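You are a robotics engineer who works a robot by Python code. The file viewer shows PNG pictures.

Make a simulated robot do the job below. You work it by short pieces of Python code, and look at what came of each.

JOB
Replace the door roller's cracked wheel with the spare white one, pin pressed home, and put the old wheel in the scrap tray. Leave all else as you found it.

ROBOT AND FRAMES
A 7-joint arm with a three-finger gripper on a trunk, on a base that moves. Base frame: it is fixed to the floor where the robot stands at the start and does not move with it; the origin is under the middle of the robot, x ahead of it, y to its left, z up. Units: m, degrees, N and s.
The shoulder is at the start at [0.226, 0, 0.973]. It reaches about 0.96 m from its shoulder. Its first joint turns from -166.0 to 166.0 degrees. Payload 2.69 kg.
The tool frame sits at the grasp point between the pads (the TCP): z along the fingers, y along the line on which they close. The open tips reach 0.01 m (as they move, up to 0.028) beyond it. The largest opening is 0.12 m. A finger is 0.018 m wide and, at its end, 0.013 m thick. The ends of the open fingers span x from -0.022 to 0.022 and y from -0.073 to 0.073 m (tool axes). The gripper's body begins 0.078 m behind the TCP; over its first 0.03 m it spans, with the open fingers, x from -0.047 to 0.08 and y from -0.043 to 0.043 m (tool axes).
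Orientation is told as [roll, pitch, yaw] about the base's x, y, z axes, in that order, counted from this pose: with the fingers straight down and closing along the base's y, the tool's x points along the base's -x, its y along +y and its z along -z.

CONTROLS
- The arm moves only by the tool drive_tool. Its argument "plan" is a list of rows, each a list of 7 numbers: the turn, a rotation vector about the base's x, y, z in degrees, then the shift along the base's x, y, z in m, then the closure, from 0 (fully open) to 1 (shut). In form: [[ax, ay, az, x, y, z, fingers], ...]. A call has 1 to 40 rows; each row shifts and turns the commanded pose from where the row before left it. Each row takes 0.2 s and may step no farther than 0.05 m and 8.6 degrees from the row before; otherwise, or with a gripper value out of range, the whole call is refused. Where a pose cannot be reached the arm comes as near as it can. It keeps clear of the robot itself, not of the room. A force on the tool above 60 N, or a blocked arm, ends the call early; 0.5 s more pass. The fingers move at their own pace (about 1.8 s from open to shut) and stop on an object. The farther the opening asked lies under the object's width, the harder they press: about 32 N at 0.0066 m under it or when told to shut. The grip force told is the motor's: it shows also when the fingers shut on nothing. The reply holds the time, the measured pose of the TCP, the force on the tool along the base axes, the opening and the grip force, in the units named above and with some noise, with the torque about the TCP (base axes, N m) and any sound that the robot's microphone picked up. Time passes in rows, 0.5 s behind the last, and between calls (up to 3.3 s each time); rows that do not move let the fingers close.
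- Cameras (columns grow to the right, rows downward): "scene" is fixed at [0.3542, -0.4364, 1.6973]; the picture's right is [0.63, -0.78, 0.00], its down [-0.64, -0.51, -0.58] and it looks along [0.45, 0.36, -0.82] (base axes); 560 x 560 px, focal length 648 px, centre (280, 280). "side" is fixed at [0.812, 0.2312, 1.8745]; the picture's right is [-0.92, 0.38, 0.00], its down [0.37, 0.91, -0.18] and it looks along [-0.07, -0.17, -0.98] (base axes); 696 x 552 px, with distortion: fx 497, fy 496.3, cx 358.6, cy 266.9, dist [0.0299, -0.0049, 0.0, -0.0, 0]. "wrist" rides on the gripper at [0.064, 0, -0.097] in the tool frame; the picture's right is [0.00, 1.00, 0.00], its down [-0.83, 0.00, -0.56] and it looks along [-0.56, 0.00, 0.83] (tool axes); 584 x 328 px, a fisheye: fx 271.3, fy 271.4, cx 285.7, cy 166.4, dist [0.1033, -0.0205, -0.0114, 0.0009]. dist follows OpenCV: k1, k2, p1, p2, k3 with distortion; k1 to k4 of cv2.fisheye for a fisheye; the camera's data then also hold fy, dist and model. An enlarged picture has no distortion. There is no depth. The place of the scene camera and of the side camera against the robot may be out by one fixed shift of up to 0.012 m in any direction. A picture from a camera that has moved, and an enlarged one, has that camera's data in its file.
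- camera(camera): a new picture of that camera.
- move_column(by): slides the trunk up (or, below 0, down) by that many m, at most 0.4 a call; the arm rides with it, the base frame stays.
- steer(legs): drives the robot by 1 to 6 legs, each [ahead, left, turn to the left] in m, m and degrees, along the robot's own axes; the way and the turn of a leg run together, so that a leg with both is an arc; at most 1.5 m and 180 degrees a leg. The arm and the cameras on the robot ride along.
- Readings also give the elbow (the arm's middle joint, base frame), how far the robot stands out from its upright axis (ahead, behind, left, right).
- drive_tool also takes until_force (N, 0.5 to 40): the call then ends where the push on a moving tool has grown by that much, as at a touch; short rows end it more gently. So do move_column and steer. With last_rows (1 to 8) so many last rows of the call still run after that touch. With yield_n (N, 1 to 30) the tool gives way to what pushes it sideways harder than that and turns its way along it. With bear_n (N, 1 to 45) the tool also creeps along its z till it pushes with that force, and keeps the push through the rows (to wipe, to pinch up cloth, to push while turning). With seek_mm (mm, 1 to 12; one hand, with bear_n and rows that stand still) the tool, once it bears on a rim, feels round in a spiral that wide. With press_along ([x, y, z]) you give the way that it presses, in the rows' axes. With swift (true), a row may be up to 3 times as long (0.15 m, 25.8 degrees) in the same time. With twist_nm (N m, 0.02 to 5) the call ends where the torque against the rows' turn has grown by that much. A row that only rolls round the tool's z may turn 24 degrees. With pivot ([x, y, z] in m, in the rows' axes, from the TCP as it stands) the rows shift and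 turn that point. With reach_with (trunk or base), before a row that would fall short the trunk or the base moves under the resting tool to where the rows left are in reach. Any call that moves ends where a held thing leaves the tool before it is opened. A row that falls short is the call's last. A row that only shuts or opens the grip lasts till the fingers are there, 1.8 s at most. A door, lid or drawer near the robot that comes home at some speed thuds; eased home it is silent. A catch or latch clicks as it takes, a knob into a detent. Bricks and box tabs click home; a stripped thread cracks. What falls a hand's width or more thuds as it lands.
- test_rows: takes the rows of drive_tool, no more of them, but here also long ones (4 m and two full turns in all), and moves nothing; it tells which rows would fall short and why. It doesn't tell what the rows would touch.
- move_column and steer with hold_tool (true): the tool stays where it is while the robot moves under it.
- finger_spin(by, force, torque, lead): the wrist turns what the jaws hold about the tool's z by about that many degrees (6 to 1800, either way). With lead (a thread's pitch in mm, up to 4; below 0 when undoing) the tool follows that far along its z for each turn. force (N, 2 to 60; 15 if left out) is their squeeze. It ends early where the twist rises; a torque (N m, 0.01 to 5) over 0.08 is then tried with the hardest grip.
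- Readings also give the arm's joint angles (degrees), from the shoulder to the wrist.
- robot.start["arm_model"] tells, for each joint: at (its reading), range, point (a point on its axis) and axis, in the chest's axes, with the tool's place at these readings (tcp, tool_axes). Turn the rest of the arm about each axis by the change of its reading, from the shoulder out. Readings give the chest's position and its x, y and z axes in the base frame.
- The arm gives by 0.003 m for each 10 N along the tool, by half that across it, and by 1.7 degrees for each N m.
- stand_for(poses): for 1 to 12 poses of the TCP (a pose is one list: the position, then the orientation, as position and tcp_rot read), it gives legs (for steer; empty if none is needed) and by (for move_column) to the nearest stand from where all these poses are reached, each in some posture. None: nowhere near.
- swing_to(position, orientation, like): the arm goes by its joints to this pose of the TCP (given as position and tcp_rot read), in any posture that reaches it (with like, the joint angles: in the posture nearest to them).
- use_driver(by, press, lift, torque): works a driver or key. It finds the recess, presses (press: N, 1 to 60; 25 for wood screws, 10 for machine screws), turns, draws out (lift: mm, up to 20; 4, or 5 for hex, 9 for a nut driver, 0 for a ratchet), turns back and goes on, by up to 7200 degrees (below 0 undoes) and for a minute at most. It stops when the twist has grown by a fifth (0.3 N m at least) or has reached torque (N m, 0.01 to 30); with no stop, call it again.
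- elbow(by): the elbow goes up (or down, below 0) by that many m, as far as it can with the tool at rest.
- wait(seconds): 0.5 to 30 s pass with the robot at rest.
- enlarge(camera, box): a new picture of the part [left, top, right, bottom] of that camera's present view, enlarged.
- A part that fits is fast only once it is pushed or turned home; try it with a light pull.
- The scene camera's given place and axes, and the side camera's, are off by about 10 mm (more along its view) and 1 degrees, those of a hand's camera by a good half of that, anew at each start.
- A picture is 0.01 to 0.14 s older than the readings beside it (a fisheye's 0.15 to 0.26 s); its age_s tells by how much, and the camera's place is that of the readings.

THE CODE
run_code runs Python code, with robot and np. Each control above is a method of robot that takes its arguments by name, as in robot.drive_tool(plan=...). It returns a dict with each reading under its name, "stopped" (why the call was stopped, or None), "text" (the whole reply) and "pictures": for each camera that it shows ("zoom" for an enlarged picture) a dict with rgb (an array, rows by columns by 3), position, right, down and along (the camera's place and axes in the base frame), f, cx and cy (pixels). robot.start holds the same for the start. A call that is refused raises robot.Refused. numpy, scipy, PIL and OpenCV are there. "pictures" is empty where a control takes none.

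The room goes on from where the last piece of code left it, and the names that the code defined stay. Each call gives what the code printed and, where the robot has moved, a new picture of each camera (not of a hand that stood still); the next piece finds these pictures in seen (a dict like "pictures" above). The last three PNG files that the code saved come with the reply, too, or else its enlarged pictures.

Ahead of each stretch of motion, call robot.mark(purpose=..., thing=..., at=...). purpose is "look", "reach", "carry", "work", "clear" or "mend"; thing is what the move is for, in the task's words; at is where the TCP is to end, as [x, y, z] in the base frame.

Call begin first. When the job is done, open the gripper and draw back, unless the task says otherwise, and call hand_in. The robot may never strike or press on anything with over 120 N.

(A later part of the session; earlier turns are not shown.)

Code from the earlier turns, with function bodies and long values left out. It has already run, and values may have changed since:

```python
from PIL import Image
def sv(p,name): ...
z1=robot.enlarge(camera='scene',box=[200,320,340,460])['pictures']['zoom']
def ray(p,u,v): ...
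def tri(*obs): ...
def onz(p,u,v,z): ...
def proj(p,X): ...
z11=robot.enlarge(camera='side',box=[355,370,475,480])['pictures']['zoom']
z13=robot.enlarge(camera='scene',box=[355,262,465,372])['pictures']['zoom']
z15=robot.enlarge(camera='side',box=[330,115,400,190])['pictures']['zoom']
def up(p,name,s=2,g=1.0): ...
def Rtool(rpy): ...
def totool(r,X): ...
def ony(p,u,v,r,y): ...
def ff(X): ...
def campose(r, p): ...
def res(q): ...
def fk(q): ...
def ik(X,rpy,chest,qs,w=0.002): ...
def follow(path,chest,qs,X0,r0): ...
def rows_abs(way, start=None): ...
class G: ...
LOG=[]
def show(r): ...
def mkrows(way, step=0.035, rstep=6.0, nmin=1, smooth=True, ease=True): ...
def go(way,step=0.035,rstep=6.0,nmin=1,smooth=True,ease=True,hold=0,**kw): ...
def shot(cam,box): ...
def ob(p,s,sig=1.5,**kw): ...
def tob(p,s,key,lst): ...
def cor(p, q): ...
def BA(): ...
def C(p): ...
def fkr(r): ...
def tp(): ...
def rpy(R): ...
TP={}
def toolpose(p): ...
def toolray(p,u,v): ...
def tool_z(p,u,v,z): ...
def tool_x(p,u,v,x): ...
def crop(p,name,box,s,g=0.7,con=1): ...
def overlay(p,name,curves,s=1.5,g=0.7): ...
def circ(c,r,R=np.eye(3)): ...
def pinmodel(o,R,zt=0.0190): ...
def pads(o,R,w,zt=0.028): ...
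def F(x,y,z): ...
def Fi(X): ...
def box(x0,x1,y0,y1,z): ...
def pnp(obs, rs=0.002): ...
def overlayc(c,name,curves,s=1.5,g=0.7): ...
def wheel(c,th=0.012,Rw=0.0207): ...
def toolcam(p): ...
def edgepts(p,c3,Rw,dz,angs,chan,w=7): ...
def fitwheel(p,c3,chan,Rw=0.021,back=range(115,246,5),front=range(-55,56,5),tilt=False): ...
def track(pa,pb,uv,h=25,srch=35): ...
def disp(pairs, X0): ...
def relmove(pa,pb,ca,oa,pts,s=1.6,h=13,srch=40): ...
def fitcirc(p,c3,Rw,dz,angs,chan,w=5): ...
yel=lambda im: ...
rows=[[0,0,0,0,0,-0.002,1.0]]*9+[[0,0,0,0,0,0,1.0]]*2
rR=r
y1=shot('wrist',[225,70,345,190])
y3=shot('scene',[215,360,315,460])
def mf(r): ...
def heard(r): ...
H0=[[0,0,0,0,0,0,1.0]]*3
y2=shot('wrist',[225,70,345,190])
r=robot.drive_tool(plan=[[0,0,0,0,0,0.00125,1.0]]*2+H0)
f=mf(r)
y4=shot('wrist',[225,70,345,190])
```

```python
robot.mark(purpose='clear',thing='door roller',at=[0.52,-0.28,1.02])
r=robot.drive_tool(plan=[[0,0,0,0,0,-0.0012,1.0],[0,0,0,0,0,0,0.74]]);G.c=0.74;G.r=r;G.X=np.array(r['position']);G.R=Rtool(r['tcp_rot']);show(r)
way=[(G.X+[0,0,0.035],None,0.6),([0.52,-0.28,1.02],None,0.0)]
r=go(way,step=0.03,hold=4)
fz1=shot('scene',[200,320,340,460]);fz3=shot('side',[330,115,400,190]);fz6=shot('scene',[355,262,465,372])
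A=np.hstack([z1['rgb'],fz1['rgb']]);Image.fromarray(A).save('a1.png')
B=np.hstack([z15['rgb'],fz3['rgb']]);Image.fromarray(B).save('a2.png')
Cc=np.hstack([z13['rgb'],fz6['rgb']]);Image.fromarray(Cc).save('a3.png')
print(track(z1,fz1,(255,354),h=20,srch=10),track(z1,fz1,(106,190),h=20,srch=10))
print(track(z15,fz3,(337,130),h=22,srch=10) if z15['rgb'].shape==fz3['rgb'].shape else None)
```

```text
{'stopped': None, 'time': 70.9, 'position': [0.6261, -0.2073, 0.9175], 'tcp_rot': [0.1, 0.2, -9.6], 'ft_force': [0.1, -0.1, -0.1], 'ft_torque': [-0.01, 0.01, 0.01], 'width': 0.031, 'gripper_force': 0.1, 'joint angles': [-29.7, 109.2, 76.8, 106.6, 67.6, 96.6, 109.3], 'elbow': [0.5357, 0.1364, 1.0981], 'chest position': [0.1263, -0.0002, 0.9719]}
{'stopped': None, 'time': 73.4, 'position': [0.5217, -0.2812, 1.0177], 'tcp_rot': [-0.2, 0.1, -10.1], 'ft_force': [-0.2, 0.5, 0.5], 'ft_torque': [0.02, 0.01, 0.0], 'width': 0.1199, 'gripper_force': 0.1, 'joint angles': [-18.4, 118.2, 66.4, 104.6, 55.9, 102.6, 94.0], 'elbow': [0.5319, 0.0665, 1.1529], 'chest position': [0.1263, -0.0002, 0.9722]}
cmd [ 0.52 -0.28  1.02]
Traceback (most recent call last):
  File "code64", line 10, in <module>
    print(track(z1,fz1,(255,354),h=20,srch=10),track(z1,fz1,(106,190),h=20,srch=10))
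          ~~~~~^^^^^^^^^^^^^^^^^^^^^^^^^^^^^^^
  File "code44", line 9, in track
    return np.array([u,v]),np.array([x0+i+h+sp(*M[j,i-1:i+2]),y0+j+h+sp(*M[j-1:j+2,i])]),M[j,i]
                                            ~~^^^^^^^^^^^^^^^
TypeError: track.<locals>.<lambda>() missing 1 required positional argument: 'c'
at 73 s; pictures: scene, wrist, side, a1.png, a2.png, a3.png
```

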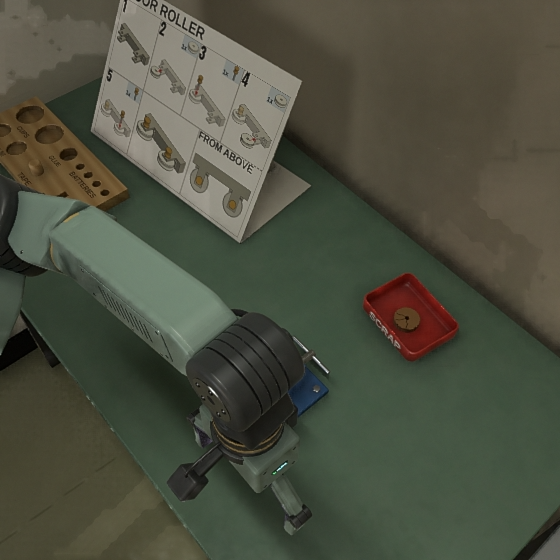

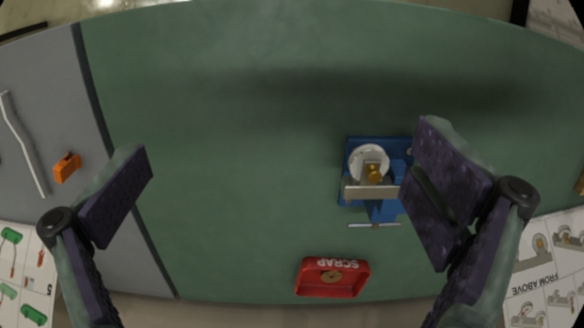

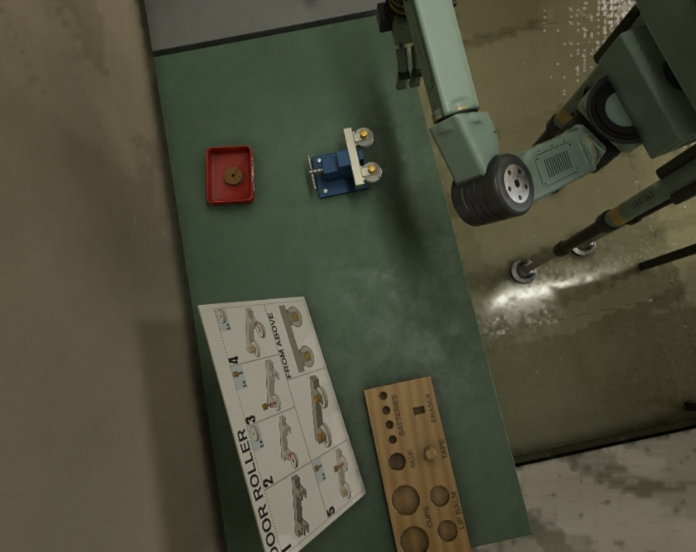

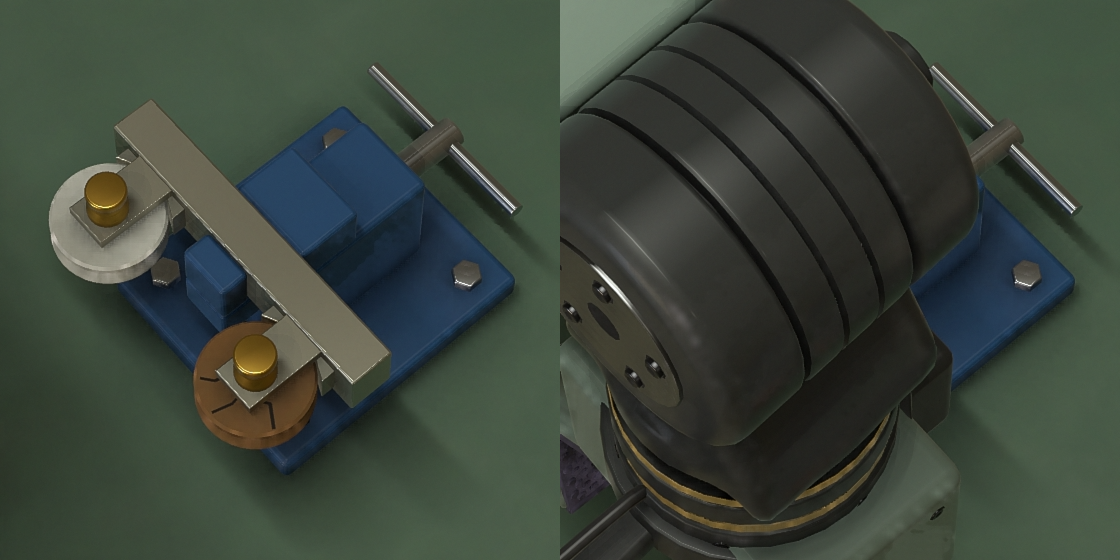

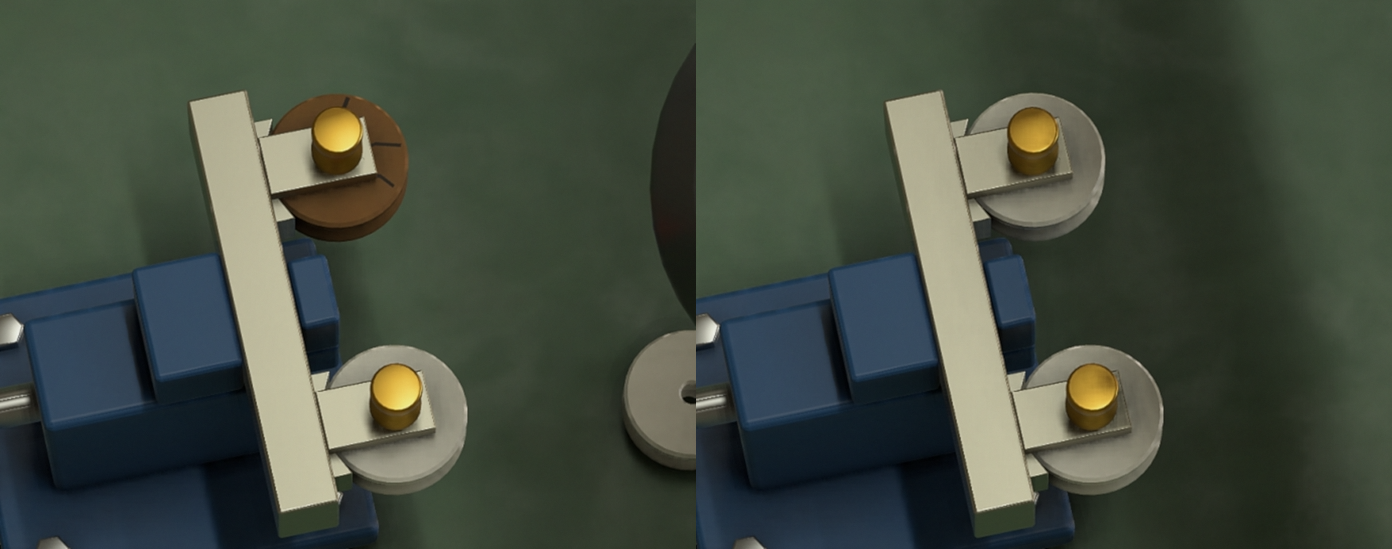

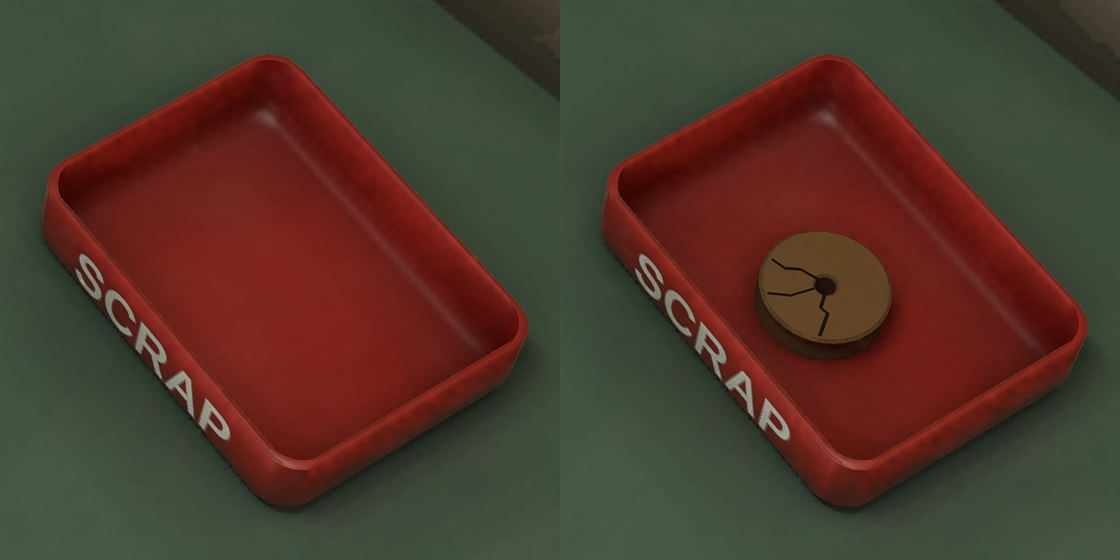

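```python
for uv in [(337,130),(337,168),(396,386),(246,95)]: print(uv,track(z15,fz3,uv,h=18,srch=10))
fo=shot('side',[355,370,475,480]);print('organizer',track(z11,fo,(189,129),h=25,srch=10),track(z11,fo,(420,36),h=25,srch=10))
fw=shot('wrist',[335,130,405,200]);up(fw,'a1.png',1.4,0.8)
```

```text
(337, 130) (array([337, 130]), array([336.7544, 131.012 ]), np.float32(0.89198166))
(337, 168) (array([337, 168]), array([337.698 , 168.4293]), np.float32(0.86629516))
(396, 386) (array([396, 386]), array([396.0596, 386.0867]), np.float32(0.9016906))
(246, 95) (array([246,  95]), array([246.3949,  94.7841]), np.float32(0.98196256))
organizer (array([189, 129]), array([189.0201, 128.9992]), np.float32(0.9991769)) (array([420,  36]), array([420.0072,  35.9885]), np.float32(0.99780285))
at 73 s; pictures: a1.png
```

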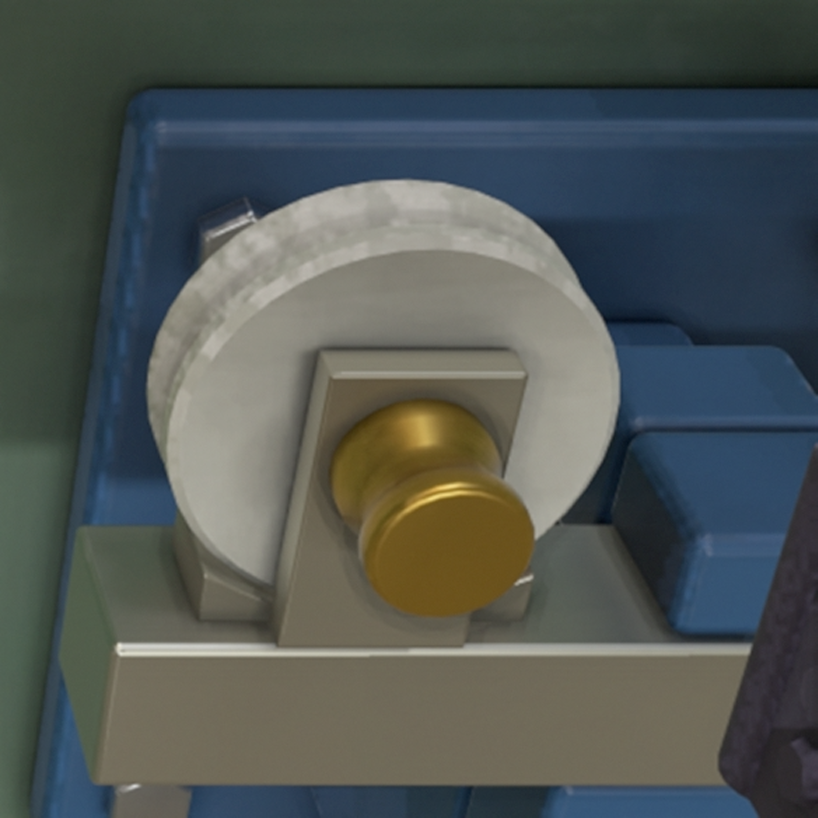

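Request:
hand_in()

```text
Handed in.
```

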